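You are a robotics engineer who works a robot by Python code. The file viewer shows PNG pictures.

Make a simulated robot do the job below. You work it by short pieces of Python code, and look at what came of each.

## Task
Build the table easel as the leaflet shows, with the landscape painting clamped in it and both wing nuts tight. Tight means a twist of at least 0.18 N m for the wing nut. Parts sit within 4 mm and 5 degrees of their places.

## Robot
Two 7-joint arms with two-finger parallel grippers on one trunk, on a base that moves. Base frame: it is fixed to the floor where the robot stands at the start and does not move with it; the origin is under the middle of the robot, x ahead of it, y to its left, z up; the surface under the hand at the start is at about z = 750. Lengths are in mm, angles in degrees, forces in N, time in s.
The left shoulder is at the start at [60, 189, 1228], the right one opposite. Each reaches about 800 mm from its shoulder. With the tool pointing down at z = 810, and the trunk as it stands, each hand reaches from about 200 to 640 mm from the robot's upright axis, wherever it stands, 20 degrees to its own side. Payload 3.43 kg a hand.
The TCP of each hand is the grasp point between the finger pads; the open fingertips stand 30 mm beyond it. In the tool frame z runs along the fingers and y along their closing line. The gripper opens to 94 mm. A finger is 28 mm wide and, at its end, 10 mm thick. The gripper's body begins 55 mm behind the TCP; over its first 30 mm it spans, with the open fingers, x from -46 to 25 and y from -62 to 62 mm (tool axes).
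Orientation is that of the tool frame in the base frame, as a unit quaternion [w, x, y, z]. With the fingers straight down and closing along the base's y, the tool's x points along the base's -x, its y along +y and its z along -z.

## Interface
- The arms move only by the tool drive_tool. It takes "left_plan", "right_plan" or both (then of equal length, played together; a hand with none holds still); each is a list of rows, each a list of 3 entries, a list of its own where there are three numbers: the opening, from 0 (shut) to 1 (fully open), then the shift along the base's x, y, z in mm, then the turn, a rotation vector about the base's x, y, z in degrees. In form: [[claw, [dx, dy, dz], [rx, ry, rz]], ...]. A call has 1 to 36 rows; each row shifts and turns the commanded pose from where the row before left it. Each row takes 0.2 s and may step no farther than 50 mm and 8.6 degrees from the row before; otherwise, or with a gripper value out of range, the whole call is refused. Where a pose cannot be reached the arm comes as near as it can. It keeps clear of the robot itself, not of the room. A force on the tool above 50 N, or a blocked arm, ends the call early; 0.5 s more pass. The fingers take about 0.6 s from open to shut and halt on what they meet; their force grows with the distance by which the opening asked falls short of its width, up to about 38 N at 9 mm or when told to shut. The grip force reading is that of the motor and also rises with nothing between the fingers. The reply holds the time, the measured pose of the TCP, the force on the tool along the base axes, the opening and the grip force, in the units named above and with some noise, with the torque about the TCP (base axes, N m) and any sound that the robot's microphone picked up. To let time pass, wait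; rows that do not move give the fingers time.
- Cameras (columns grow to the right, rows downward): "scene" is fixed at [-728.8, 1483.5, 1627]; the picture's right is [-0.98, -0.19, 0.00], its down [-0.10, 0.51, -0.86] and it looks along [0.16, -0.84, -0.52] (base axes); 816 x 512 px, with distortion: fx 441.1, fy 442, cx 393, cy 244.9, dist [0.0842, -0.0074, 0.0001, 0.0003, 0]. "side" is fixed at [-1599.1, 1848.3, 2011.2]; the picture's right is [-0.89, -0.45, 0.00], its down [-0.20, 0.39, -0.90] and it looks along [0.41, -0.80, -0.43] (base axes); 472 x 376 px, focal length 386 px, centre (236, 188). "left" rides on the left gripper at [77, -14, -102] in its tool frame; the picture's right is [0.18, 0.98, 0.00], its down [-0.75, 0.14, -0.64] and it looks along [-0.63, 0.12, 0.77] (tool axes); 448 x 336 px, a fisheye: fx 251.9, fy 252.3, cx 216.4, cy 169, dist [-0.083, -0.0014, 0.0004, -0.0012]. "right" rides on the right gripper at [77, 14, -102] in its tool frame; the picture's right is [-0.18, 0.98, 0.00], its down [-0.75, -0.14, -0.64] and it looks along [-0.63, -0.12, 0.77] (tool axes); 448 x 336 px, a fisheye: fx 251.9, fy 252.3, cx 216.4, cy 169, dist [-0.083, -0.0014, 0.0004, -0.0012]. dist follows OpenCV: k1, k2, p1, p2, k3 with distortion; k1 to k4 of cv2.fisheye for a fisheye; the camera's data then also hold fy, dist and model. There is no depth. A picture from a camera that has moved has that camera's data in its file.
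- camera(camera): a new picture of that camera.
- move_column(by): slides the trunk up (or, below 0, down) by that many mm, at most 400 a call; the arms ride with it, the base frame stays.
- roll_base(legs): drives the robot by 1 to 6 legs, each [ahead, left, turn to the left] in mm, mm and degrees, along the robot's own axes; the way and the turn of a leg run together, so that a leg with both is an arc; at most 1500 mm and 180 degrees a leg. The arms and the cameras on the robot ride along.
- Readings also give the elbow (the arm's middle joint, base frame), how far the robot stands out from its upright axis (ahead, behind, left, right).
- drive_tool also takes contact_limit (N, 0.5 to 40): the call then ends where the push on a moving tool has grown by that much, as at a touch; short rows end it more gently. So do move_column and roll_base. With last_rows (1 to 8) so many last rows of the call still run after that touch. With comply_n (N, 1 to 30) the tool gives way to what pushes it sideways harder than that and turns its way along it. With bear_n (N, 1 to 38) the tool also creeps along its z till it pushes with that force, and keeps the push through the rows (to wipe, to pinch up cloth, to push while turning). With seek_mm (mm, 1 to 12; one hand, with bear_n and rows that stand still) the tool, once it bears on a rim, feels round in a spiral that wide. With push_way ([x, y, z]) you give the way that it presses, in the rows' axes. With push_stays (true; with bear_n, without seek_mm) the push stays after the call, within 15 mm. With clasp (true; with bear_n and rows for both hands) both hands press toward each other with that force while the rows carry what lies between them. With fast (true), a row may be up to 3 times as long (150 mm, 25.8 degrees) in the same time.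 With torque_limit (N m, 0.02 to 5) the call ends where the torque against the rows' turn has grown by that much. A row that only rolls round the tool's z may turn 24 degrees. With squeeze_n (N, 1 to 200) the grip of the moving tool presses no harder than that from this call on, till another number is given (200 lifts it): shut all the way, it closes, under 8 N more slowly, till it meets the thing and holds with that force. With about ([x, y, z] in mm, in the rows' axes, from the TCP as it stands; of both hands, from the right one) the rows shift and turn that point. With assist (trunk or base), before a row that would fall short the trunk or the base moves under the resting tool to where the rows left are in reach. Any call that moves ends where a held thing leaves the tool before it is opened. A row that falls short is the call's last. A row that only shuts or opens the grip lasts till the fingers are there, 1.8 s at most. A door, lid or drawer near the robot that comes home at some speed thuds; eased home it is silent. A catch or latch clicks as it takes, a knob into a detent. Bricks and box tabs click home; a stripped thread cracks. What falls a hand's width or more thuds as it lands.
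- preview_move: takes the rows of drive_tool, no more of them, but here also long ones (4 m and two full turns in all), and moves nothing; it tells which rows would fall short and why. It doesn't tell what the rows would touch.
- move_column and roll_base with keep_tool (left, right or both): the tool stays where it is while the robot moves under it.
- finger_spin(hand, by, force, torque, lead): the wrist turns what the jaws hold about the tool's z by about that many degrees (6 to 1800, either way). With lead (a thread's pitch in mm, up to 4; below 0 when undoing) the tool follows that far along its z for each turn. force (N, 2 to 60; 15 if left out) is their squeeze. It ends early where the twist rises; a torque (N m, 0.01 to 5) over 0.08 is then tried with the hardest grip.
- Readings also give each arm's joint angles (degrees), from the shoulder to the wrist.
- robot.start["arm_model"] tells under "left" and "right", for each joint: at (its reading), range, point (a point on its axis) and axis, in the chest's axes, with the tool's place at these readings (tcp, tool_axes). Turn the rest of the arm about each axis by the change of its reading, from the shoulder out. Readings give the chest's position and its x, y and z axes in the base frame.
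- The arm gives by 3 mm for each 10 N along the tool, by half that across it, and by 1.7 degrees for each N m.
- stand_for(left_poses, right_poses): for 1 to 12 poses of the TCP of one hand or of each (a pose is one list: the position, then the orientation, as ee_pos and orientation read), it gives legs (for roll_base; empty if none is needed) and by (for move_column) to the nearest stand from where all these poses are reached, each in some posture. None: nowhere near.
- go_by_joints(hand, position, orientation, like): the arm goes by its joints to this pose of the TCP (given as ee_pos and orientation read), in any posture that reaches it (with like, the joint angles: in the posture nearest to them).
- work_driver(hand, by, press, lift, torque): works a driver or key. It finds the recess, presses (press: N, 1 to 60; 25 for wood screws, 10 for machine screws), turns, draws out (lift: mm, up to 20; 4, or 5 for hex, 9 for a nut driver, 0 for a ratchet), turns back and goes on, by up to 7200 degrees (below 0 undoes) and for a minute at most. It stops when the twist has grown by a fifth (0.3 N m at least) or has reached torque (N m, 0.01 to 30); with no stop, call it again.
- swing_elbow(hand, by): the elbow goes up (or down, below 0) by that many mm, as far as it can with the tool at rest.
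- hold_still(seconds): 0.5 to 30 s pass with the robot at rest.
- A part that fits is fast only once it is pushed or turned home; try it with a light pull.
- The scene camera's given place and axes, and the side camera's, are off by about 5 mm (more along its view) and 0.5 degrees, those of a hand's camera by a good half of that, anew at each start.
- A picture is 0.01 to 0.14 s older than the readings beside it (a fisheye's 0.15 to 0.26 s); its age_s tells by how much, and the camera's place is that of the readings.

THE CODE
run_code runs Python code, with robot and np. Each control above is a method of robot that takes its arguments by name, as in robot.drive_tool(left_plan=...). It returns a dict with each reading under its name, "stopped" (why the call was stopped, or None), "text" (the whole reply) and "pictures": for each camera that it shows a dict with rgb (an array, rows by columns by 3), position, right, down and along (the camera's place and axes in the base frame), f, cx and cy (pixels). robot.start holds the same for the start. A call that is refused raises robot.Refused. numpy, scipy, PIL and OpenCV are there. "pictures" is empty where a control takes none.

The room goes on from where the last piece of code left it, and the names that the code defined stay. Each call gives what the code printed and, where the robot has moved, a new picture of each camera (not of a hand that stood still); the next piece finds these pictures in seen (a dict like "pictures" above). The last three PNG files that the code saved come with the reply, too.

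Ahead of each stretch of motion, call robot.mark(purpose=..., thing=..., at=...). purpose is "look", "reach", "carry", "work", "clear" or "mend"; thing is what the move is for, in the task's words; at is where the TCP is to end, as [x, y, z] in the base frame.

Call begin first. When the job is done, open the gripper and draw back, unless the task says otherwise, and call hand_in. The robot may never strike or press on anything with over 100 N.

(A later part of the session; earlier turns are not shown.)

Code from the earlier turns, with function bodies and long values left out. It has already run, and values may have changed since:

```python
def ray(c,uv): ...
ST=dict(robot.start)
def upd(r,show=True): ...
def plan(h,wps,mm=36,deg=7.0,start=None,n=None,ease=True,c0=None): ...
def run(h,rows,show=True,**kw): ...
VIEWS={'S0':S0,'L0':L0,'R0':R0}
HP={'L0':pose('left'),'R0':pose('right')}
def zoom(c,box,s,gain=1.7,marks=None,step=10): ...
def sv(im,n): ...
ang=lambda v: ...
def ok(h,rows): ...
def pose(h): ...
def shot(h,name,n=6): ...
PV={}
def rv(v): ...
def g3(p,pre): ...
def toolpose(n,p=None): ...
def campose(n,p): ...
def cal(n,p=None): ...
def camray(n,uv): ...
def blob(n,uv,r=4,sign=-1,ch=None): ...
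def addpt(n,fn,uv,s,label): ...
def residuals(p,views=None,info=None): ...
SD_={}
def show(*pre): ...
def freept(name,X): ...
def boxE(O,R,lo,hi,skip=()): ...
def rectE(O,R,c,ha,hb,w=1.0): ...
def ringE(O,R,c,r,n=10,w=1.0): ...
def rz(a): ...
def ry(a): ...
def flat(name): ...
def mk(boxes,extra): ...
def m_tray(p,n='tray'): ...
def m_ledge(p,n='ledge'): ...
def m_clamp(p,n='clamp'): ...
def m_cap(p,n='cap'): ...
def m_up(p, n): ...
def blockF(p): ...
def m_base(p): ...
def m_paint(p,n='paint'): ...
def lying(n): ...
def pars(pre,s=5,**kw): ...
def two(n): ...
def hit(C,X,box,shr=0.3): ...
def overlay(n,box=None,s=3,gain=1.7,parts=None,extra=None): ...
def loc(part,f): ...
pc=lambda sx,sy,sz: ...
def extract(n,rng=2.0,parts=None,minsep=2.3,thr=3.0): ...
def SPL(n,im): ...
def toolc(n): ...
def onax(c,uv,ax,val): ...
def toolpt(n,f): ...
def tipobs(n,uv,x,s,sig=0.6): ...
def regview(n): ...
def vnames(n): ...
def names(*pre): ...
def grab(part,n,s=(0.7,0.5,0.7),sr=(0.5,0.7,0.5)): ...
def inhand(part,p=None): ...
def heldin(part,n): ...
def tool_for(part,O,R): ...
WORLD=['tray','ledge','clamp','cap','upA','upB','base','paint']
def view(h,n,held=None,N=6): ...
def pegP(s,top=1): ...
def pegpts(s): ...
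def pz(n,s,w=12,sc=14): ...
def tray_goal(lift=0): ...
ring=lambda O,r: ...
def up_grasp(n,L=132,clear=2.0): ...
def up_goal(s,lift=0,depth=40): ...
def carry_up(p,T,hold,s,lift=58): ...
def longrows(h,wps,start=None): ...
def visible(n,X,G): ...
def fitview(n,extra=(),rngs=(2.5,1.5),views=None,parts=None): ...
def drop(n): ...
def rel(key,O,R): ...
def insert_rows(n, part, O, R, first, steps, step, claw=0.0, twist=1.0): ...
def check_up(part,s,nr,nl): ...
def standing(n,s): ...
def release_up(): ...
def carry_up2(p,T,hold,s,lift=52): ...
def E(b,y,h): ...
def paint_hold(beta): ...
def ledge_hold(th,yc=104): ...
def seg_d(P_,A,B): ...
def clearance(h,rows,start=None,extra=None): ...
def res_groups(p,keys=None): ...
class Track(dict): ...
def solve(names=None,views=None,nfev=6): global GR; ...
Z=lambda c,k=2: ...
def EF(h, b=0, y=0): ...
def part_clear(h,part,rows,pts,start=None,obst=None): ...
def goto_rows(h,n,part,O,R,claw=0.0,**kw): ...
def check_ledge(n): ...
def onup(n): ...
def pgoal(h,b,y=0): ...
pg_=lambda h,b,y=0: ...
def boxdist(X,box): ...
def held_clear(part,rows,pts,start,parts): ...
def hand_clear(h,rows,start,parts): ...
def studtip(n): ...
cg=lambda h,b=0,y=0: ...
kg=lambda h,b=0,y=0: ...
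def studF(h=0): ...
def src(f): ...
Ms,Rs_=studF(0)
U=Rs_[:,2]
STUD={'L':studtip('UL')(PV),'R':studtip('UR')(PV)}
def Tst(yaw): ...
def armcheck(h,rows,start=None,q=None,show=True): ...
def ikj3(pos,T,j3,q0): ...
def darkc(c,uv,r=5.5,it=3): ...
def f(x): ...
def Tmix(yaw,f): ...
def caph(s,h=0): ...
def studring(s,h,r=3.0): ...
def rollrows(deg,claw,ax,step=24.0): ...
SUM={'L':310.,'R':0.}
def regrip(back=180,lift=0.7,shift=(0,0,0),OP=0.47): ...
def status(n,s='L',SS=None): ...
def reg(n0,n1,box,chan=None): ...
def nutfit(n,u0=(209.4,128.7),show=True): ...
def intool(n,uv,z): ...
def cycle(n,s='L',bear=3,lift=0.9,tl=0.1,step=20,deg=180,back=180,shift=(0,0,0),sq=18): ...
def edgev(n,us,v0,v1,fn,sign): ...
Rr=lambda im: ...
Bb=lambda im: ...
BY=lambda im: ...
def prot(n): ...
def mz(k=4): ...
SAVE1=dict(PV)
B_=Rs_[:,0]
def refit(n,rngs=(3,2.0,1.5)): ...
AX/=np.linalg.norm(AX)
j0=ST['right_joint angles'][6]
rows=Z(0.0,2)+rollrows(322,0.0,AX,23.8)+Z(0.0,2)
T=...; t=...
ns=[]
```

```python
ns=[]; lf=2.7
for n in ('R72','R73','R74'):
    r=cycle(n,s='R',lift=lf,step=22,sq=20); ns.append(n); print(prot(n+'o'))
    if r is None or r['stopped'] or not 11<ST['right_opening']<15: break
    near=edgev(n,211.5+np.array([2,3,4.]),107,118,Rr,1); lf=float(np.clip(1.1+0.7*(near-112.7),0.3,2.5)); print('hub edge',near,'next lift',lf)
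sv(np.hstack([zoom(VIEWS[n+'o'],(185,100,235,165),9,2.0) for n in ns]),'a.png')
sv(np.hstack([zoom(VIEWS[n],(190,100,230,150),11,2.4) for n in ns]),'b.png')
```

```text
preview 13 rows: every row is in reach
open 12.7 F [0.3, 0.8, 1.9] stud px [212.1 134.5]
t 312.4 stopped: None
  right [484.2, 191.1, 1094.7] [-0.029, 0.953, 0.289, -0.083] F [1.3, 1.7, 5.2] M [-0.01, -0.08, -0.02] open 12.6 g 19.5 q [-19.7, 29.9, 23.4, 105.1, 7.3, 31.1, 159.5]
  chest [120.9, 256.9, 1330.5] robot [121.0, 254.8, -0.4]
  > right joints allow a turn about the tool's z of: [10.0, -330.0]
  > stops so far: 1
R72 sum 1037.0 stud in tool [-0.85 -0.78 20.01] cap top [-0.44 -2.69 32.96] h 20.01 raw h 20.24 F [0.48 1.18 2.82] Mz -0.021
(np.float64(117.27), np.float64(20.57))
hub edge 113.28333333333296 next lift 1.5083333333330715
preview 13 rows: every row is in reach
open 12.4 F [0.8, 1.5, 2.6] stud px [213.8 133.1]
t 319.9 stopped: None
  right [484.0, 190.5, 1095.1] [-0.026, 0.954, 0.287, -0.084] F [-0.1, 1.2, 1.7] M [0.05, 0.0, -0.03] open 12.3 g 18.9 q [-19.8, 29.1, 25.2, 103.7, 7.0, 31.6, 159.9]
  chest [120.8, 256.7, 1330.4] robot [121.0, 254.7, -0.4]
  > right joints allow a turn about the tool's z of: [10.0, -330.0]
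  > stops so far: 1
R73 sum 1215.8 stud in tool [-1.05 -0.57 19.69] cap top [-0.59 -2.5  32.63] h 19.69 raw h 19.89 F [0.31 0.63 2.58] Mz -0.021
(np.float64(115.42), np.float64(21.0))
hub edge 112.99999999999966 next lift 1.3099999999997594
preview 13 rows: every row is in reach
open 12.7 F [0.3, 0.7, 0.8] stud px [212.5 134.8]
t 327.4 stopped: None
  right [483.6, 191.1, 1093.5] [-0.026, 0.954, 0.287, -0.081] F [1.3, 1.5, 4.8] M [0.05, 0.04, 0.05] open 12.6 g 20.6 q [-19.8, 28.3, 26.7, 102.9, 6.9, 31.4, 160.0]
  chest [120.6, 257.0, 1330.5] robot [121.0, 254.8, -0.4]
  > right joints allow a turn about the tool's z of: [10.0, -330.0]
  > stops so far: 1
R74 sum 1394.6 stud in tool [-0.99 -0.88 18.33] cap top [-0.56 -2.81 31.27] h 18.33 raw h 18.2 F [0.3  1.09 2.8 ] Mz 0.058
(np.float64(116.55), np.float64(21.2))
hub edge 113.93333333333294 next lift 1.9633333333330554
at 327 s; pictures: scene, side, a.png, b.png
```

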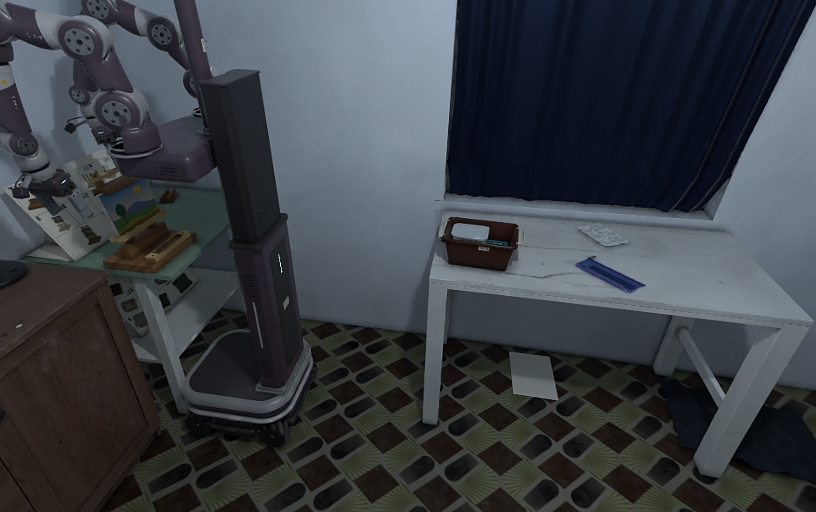

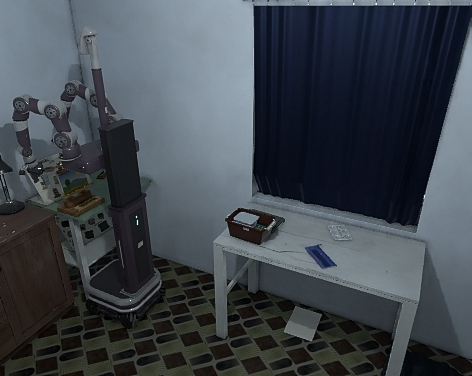

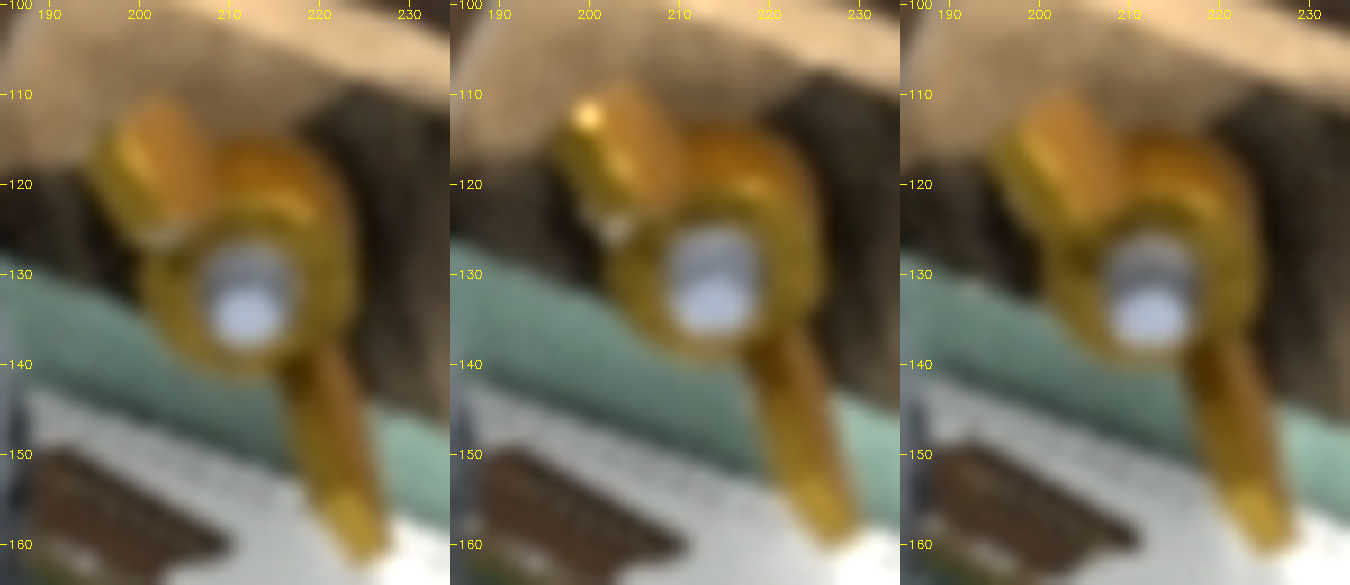

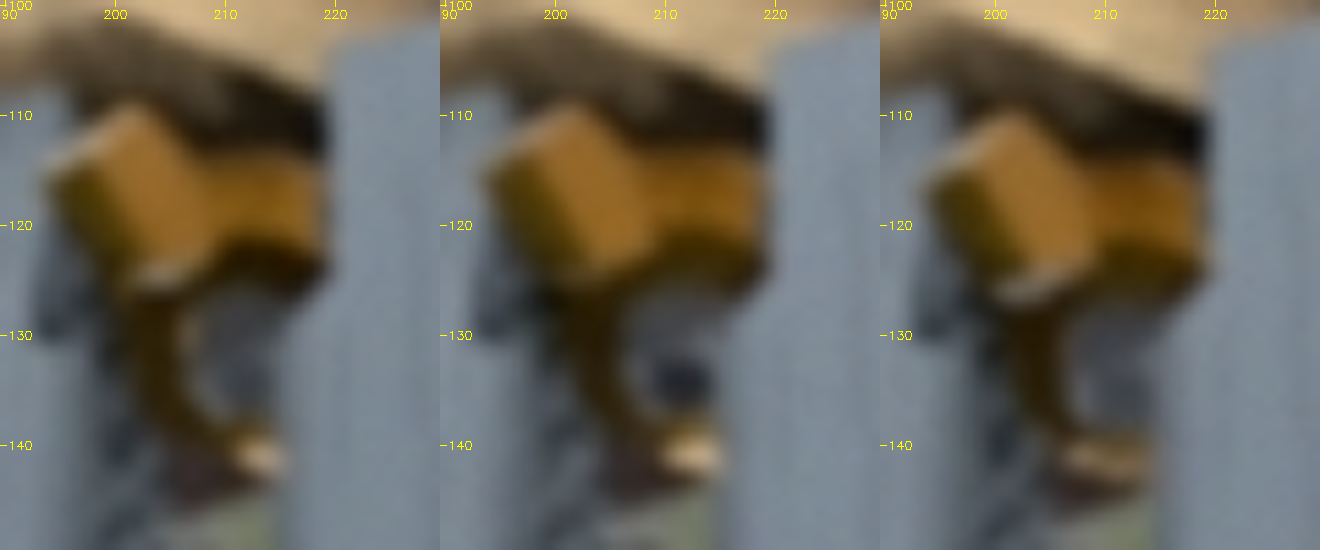

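```python
rows=regrip(back=180,lift=2.6)
if ok('right',rows):
    r=run('right',rows[:-1],show=False); view('right','R75o',N=4)
    if not r['stopped']:
        r=run('right',rows[-1:],squeeze_n=200)
        view('right','R75c',N=4); print('hub edge',edgev('R75c',211.5+np.array([2,3,4.]),107,118,Rr,1),'Mz0',np.array(ST['right_torque'])@U)
        j0=ST['right_joint angles'][6]
        if not r['stopped'] and 11<ST['right_opening']<15:
            rows=[[0.0,[0,0,0],(AX*a).tolist()] for a in [8,12,12,12,9,6]+[4]*30]
            r=run('right',rows,bear_n=5,torque_limit=0.27)
            print('turned',ST['right_joint angles'][6]-j0,'Mz',np.array(ST['right_torque'])@U); SUM['R']+=ST['right_joint angles'][6]-j0
            print(mz(2),np.round(Rs_.T@ST['right_mean force'],2))
            t,T=status('R75','R'); view('left','L38'); fitview('L38'); print({k:round(float(PV[k]),2) for k in names('L38')})
            sv(np.hstack([zoom(VIEWS[n],(185,100,235,165),9,2.2) for n in ('R75o','R75c','R75')]),'b.png')
            sv(overlay('R75',s=2),'a.png'); sv(overlay('L38',(130,40,300,210),5),'c.png')
```

```text
preview 13 rows: every row is in reach
t 331.5 stopped: None
  right [484.2, 190.9, 1094.8] [-0.084, -0.29, 0.953, 0.023] F [0.3, 1.1, 0.2] M [0.01, 0.01, 0.02] open 12.1 g 38.4 q [-20.0, 25.7, 31.3, 99.4, 5.9, 33.2, -19.1]
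  chest [120.9, 256.8, 1330.4] robot [121.0, 254.8, -0.4]
  > right joints allow a turn about the tool's z of: [190.0, -150.0]
  > stops so far: 1
hub edge 112.83333333333299 Mz0 0.021415713246861947
t 338.6 stopped: stopped in row 28 (right hand): the torque grew by the amount asked; the commanded pose is now the measured one
  right [484.5, 190.9, 1094.5] [-0.056, 0.791, 0.606, -0.067] F [-0.9, 1.6, 0.0] M [0.07, -0.01, -0.12] open 12.1 g 38.1 q [-19.7, 27.2, 28.4, 101.6, 7.0, 32.2, 118.4]
  chest [121.0, 257.0, 1330.3] robot [121.0, 254.8, -0.4]
  > right joints allow a turn about the tool's z of: [50.0, -290.0]
  > stops so far: 1
  > stopped in row 28 (right hand): the torque grew by the amount asked; the commanded pose is now the measured one
turned 137.5 Mz -0.10596340677501478
(array([-0.042, -0.034]), -0.038) [ 0.73  1.7  -0.33]
R75 sum 1532.1 stud in tool [ 0.56 -1.4  19.32] cap top [ 2.12 -2.54 32.27] h 19.31 raw h 20.12 F [ 0.73  1.7  -0.33] Mz -0.034
{'L38.tx': 1.39, 'L38.rx': -0.03, 'L38.ty': 0.68, 'L38.ry': 0.21, 'L38.tz': 0.31, 'L38.rz': 0.11}
at 340 s; pictures: scene, right, side, b.png, a.png, c.png
```

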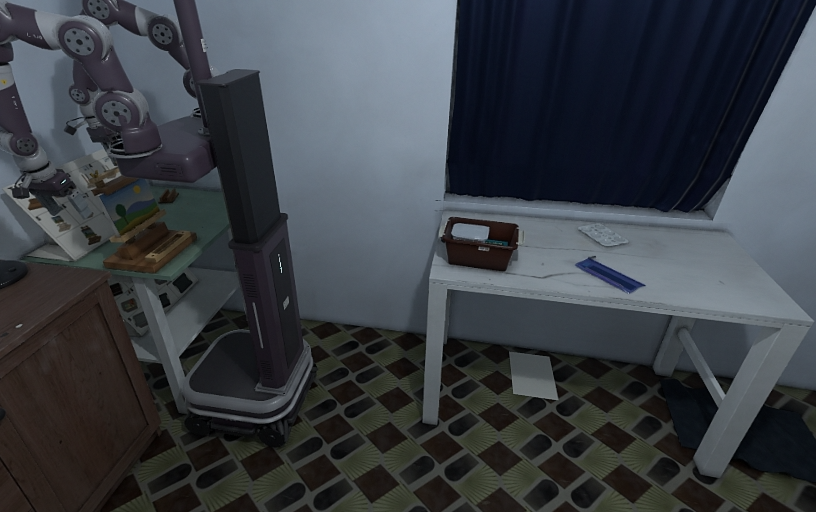

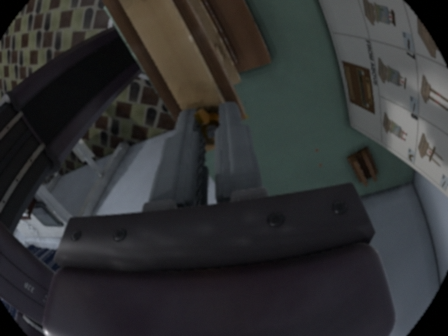

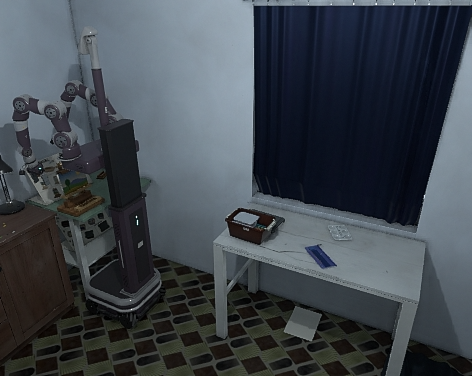

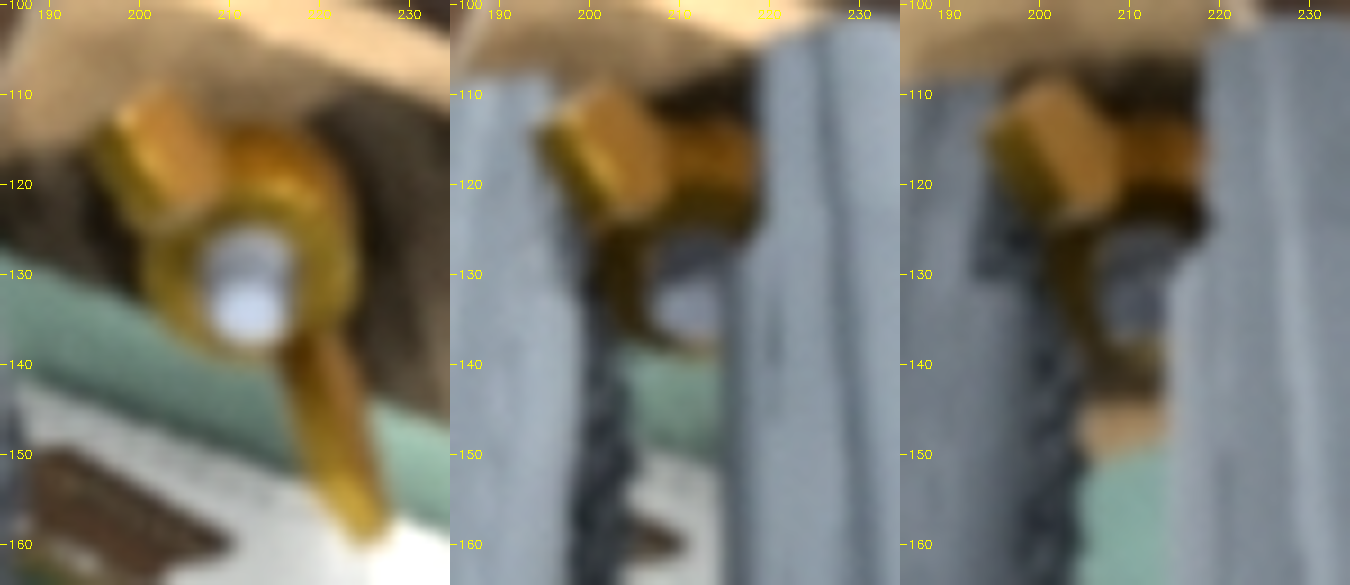

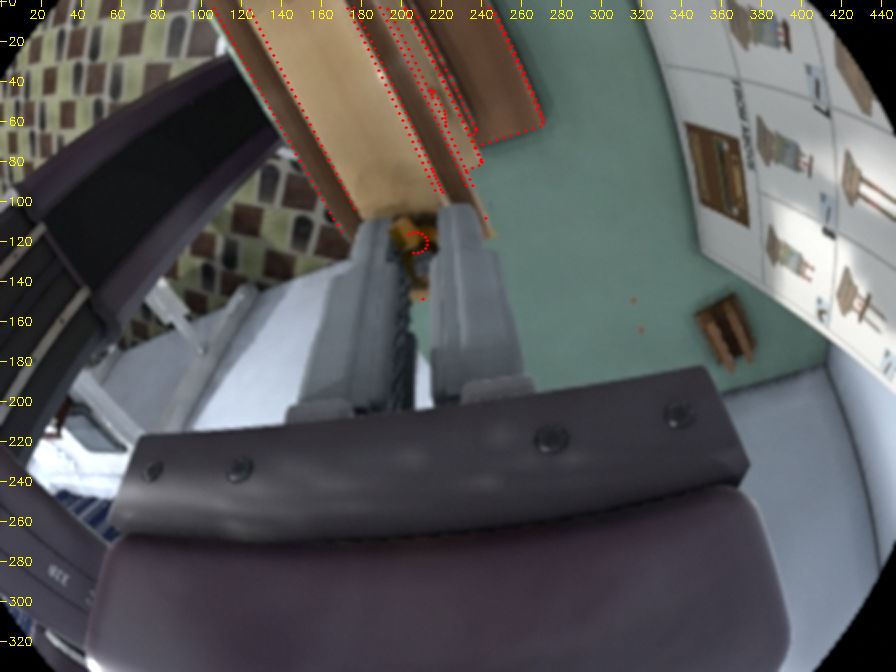

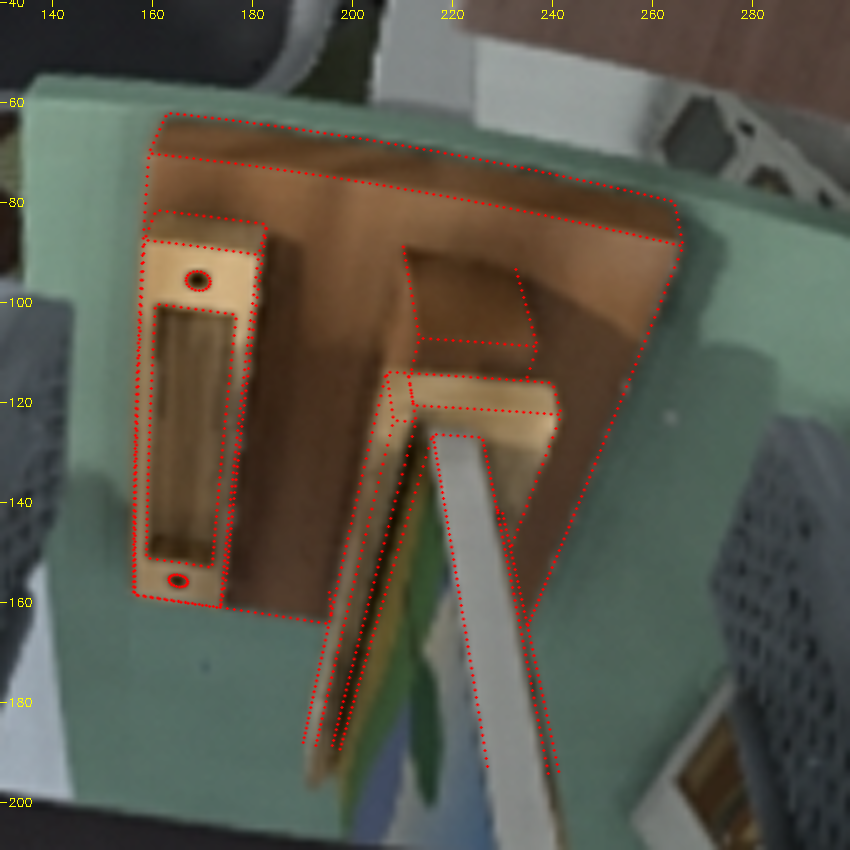

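```python
p,T=pose('right')
goal=(STUD['L']+STUD['R'])/2+U*75+np.array([0,-5,0])
r1=[[0.36,[0,0,0],[0,0,0]]]
r2=plan('right',[(p+U*30,T,0.38),(goal,Tst(-92),0.45)],mm=22,deg=6,c0=0.36,start=(p,T))+Z(0.45,3)
print(hand_clear('right',r1+r2,(p,T),WORLD))
if ok('right',r1+r2):
    robot.mark(purpose='clear',thing='wing nut',at=goal.tolist())
    r=run('right',r1,show=False); view('right','R76')
    if not r['stopped'] and ST['right_opening']>28:
        r=run('right',r2)
    upd(robot.hold_still(seconds=0.7),False)
    view('right','R77'); pars('KS',s=2.0,h=228.7,b=0,y=0,rx=0,ry=0,rz=-2.8); pars('CS',s=1.0,h=184.2,b=0,y=0,rx=0,ry=0,rz=-1.7)
    refit('R77')
    sv(overlay('R77',(120,0,300,180),6),'a.png'); sv(zoom(VIEWS['R77'],(120,0,300,180),6,step=20),'b.png')
```

```text
[3, 14, 27, 38, 50, 58, 58, 58, 58]
preview 9 rows: every row is in reach
t 341.9 stopped: None
  right [496.7, 242.1, 1148.1] [-0.062, 0.72, 0.688, -0.064] F [-0.3, 0.0, -0.4] M [-0.01, 0.01, 0.02] open 42.3 g 0.0 q [-26.4, 26.7, 22.0, 97.9, 6.8, 42.6, 113.5]
  chest [119.5, 257.3, 1336.8] robot [121.0, 254.8, -0.4]
  > right joints allow a turn about the tool's z of: [60.0, -280.0]
  > stops so far: 1
{'CS.h': 183.79, 'CS.b': 0.26, 'CS.y': -0.64, 'CS.rx': 0.77, 'CS.ry': 0.14, 'CS.rz': -0.26, 'KS.h': 229.44, 'KS.b': 0.32, 'KS.y': 1.14, 'KS.rx': -0.01, 'KS.ry': 0.22, 'KS.rz': -1.57, 'UL.ry': 0.24, 'UR.ry': 0.24, 'UL.rx': 0.0, 'UR.rx': 0.0, 'PS.rz': 0.0, 'PS.b': -16.3} {'R77.tx': 0.48, 'R77.rx': 0.03, 'R77.ty': 0.12, 'R77.ry': -0.02, 'R77.tz': 0.58, 'R77.rz': 0.02}
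at 343 s; pictures: scene, right, side, a.png, b.png
```

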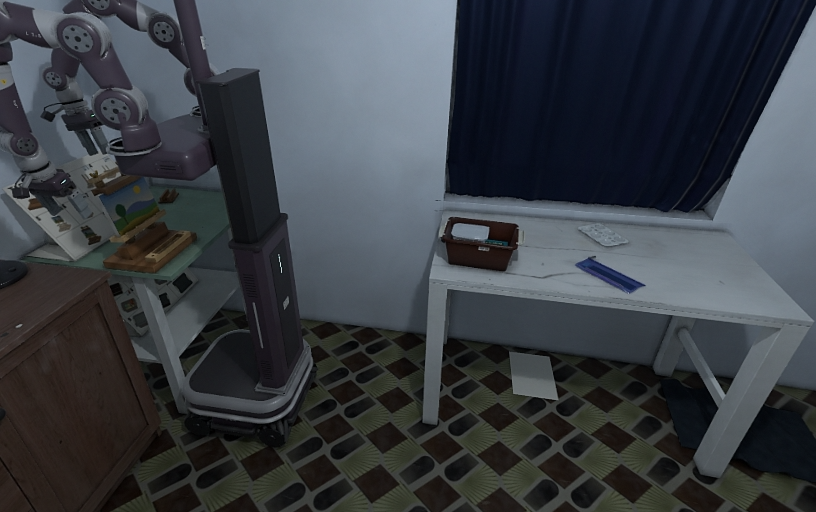

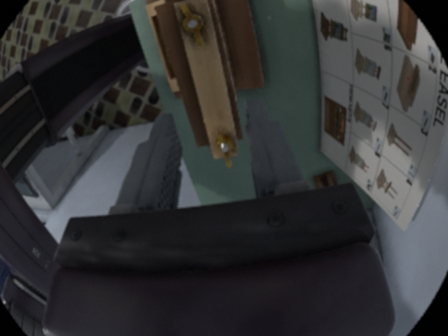

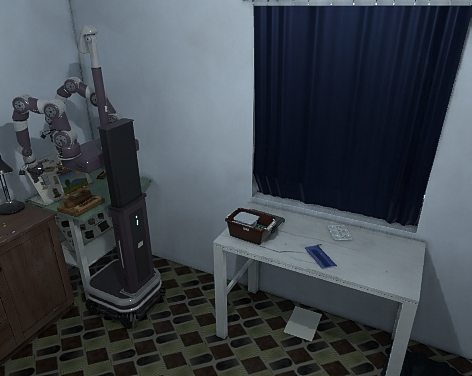

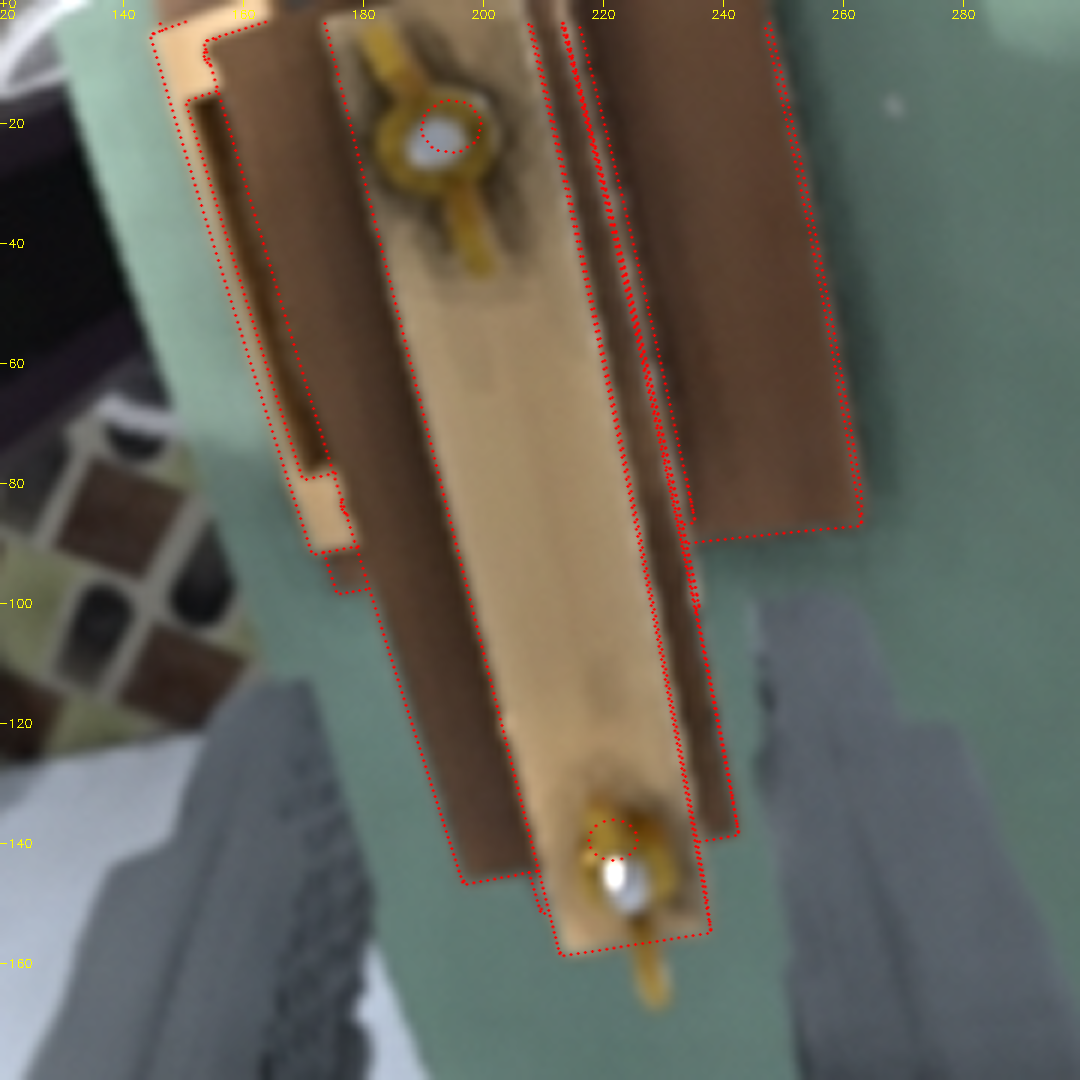

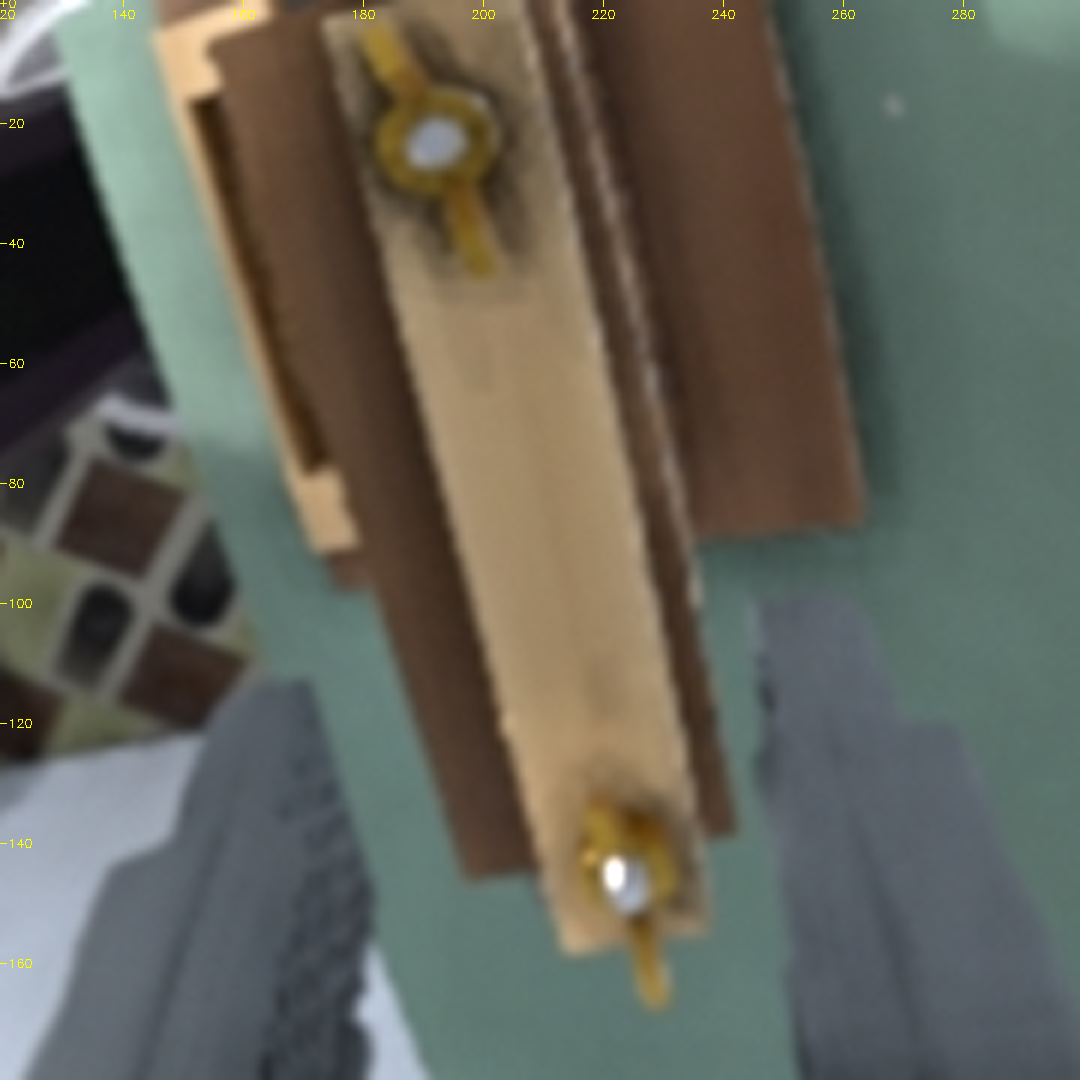

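```python
def wingdir(n,a,b,s):
    c=cal(n); P0=caph(s,17.5); out=[]
    for uv in (a,b):
        d=ray(c,uv); d=d[1] if isinstance(d,tuple) else d; d=np.array(d).ravel(); out.append(c['position']+d*((P0-c['position'])@U)/(d@U))
    v=Rs_.T@(out[0]-out[1]); return round(float(np.degrees(np.arctan2(-v[0],v[1]))),1),round(float(np.linalg.norm(v)),1)
print('left nut just after tightening',wingdir('R60',(199.0,89.5),(223.2,131.0),'L'),'now',wingdir('R77',(181.0,3.5),(199.8,45.5),'L'),'right',wingdir('R77',(219.2,133.5),(228.7,167.3),'R'))
view('left','L39')
for rng in (2.5,1.5):
    for n in ('L39','R77'): extract(n,rng)
    solve(names('L39','R77','KS','CS','PS','LS')+['UL.ry','UR.ry'],['L39','R77'],nfev=8)
print({k:(round(float(PV[k]),1),round(float(SD_[k]),1)) for k in names('KS','CS','PS','LS')})
print({k:round(float(PV[k]),2) for k in names('L39','R77')})
print('painting at placing',{k:round(float(SAVE1[k]),1) for k in names('PS')})
shot('scene','S8',10)
A=zoom(VIEWS['S8'],(60,140,240,290),6,2.2,step=20); sv(A,'a.png')
sv(overlay('L39',(130,40,300,210),5),'c.png')
d=np.abs(VIEWS['S8']['rgb']/VIEWS['S8']['rgb'][:,500:].mean()-VIEWS['S0']['rgb']/VIEWS['S0']['rgb'][:,500:].mean()).max(2)
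sv(np.clip(np.dstack([d]*3)*400,0,255).astype(np.uint8),'b.png')
```

```text
left nut just after tightening (5.1, 35.5) now (7.9, 35.1) right (1.5, 36.4)
{'LS.h': (29.0, 1.0), 'LS.b': (-0.5, 0.4), 'LS.y': (0.1, 0.5), 'LS.rx': (0.2, 0.5), 'LS.ry': (-0.4, 0.5), 'LS.rz': (0.0, 0.3), 'PS.h': (42.6, 1.3), 'PS.b': (-16.4, 0.8), 'PS.y': (0.3, 1.3), 'PS.rx': (-0.2, 1.0), 'PS.ry': (0.4, 0.5), 'PS.rz': (-0.6, 0.4), 'CS.h': (183.7, 0.8), 'CS.b': (1.2, 0.7), 'CS.y': (-0.6, 0.4), 'CS.rx': (0.6, 0.7), 'CS.ry': (0.4, 0.8), 'CS.rz': (-0.2, 0.3), 'KS.h': (229.3, 1.3), 'KS.b': (1.5, 0.9), 'KS.y': (1.1, 0.5), 'KS.rx': (-0.1, 1.0), 'KS.ry': (0.4, 1.7), 'KS.rz': (-1.6, 0.2)}
{'R77.tx': 0.49, 'R77.rx': 0.03, 'R77.ty': 0.13, 'R77.ry': -0.05, 'R77.tz': 0.67, 'R77.rz': 0.02, 'L39.tx': 0.2, 'L39.rx': -0.0, 'L39.ty': 0.15, 'L39.ry': 0.0, 'L39.tz': 0.16, 'L39.rz': 0.08}
painting at placing {'PS.h': 42.5, 'PS.b': -19.0, 'PS.y': -0.4, 'PS.rx': 0.4, 'PS.ry': 0.5, 'PS.rz': -1.0}
at 343 s; pictures: a.png, c.png, b.png
```

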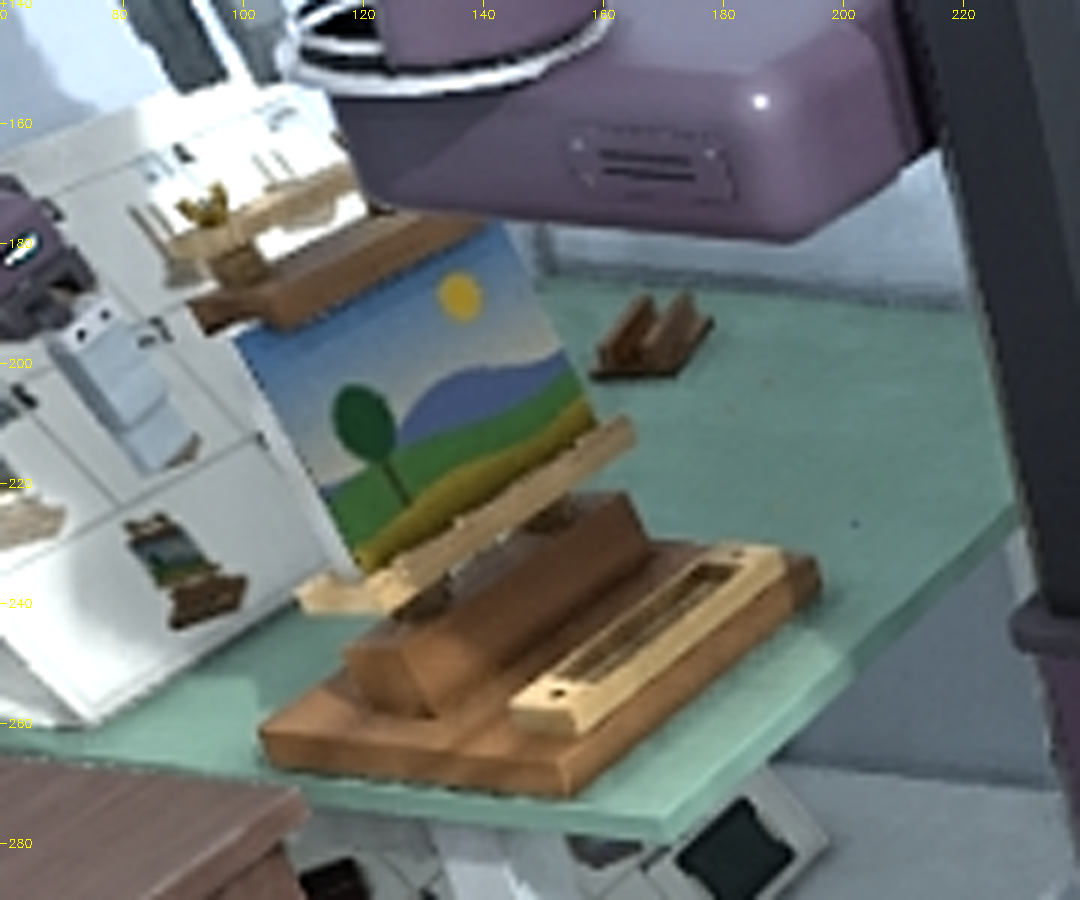

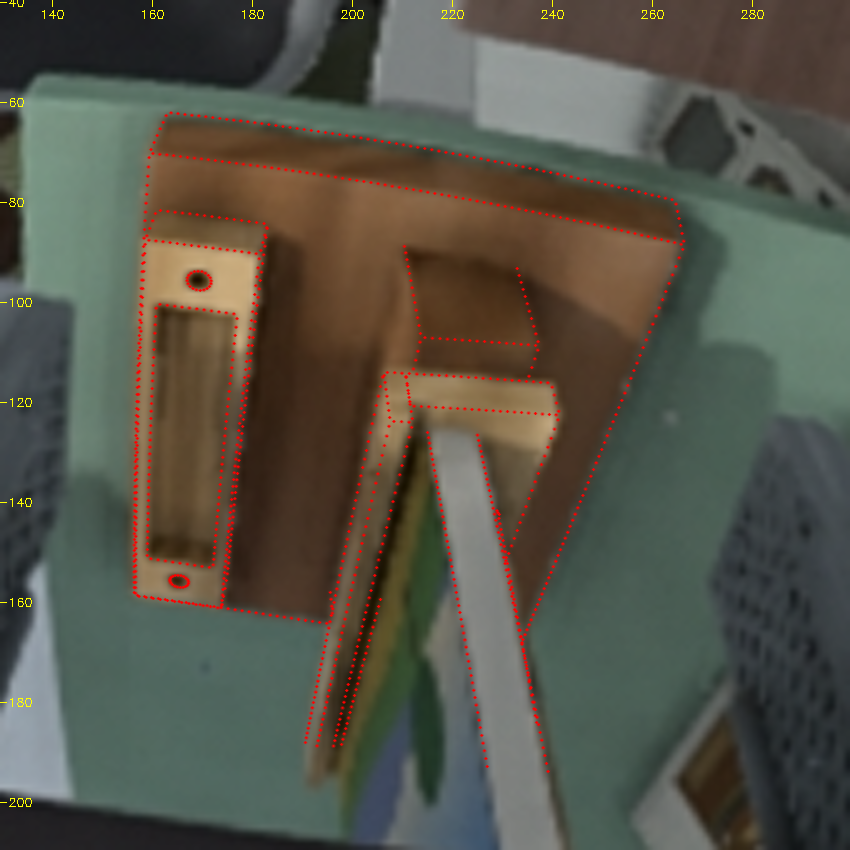

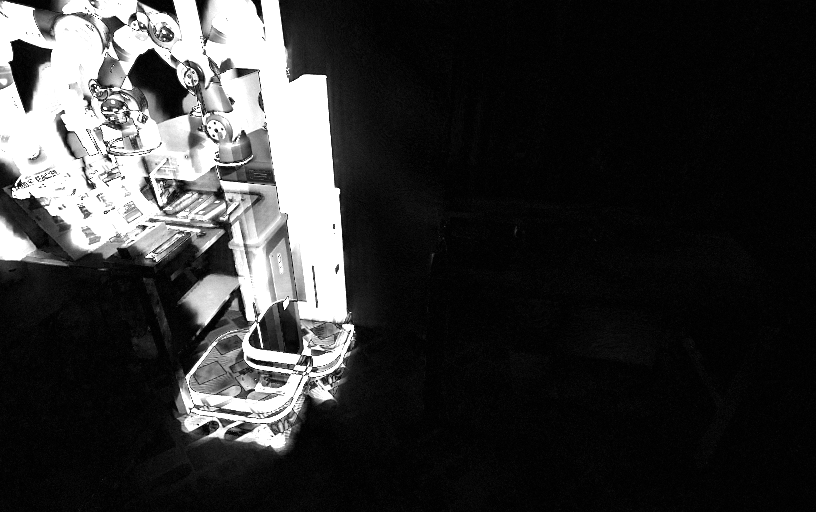

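```python
p,T=pose('right'); goal=np.array([465.,70.,1165.])
rows=plan('right',[(goal,Tmix(-85,0.5),1.0)],mm=40,deg=6)+Z(1.0,2)
print(hand_clear('right',rows,(p,T),WORLD))
if ok('right',rows):
    robot.mark(purpose='clear',thing='table easel',at=goal.tolist())
    r=run('right',rows)
    upd(robot.hold_still(seconds=2.0))
    view('left','L40'); print('left view shift',reg('L39','L40',(155,60,270,200)))
    shot('scene','S9',10); shot('side','SD9',10)
    print('scene shift of easel',reg('S8','S9',(88,168,125,200)),reg('S8','S9',(100,190,165,245)))
    sv(zoom(VIEWS['S9'],(60,140,240,290),6,2.0,step=20),'a.png'); sv(zoom(VIEWS['SD9'],(20,130,140,230),8,2.0,step=20),'b.png')
```

```text
[52, 53, 59, 77, 99, 111, 111, 111]
preview 8 rows: every row is in reach
t 344.4 stopped: None
  right [464.3, 71.0, 1166.1] [-0.031, 0.676, 0.736, -0.026] F [-0.2, 0.7, -0.1] M [-0.04, 0.0, -0.03] open 93.9 g 0.2 q [-0.4, 9.6, 27.7, 116.6, 0.5, 30.8, 85.0]
  chest [119.4, 257.1, 1336.8] robot [121.0, 254.8, -0.4]
  > right joints allow a turn about the tool's z of: [80.0, -250.0]
  > stops so far: 1
t 346.4 stopped: None
  left [401.2, 504.5, 1059.9] [0.087, 0.701, 0.703, -0.088] F [-0.3, 0.6, -0.7] M [0.01, 0.03, 0.02] open 84.3 g 0.0 q [26.1, 9.7, 56.9, 108.1, 48.1, 17.1, -163.4]
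  right [464.4, 70.8, 1166.0] [-0.032, 0.676, 0.736, -0.027] F [0.3, -0.3, -0.7] M [-0.01, -0.01, 0.0] open 93.9 g 0.0 q [-0.5, 9.6, 27.7, 116.6, 0.4, 30.8, 85.2]
  chest [119.3, 256.8, 1336.8] robot [121.0, 254.8, -0.4]
  > stops so far: 1
left view shift [-0.01 -0.14  1.01  0.3 ]
scene shift of easel [ 0.02 -0.02  0.98  0.78] [ 0.   -0.    0.99  0.3 ]
at 346 s; pictures: scene, right, side, a.png, b.png
```

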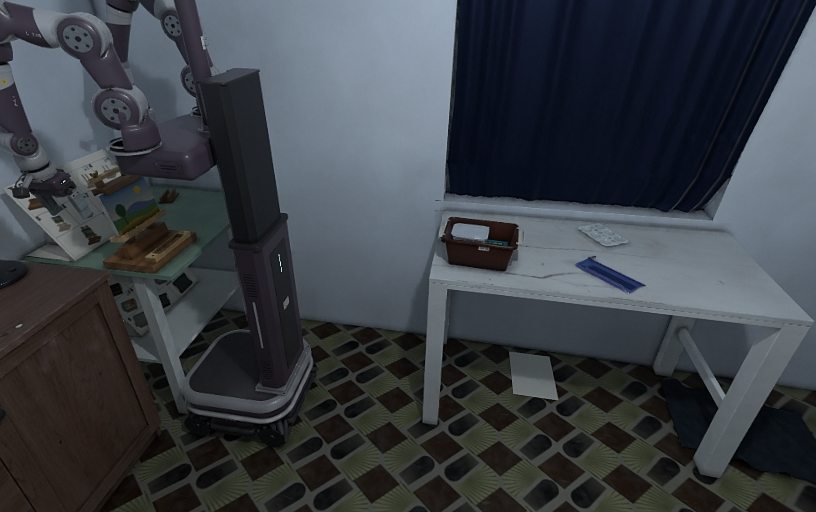

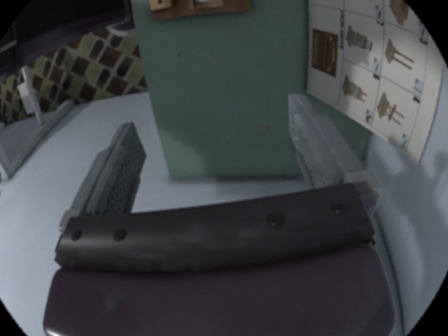

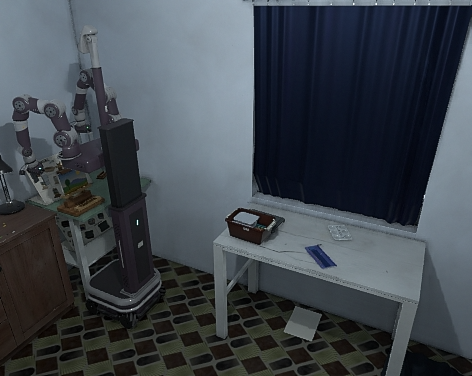

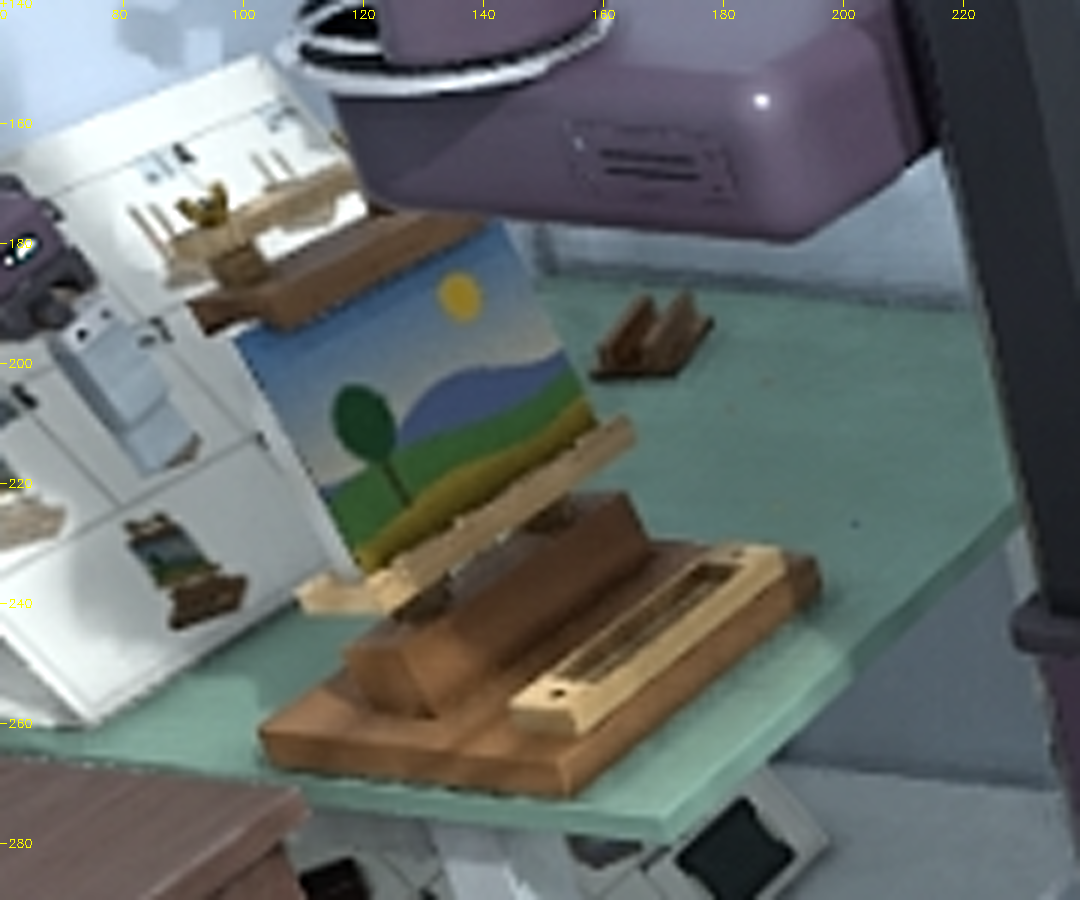

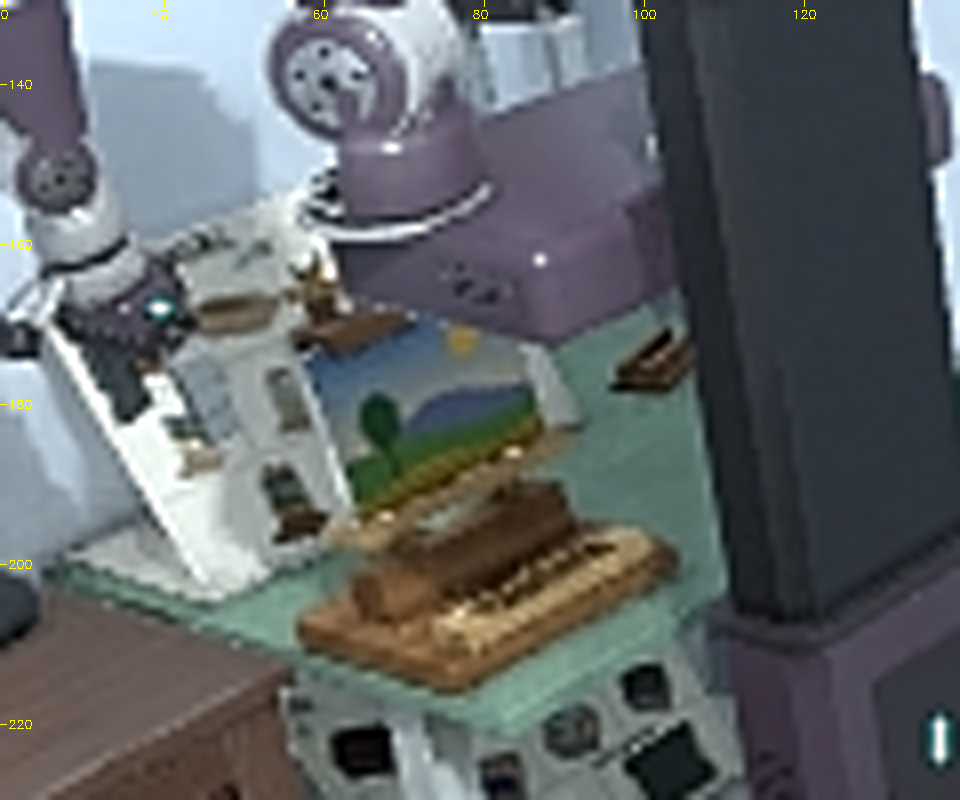

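Request:
hand_in()

```text
Handed in.
```

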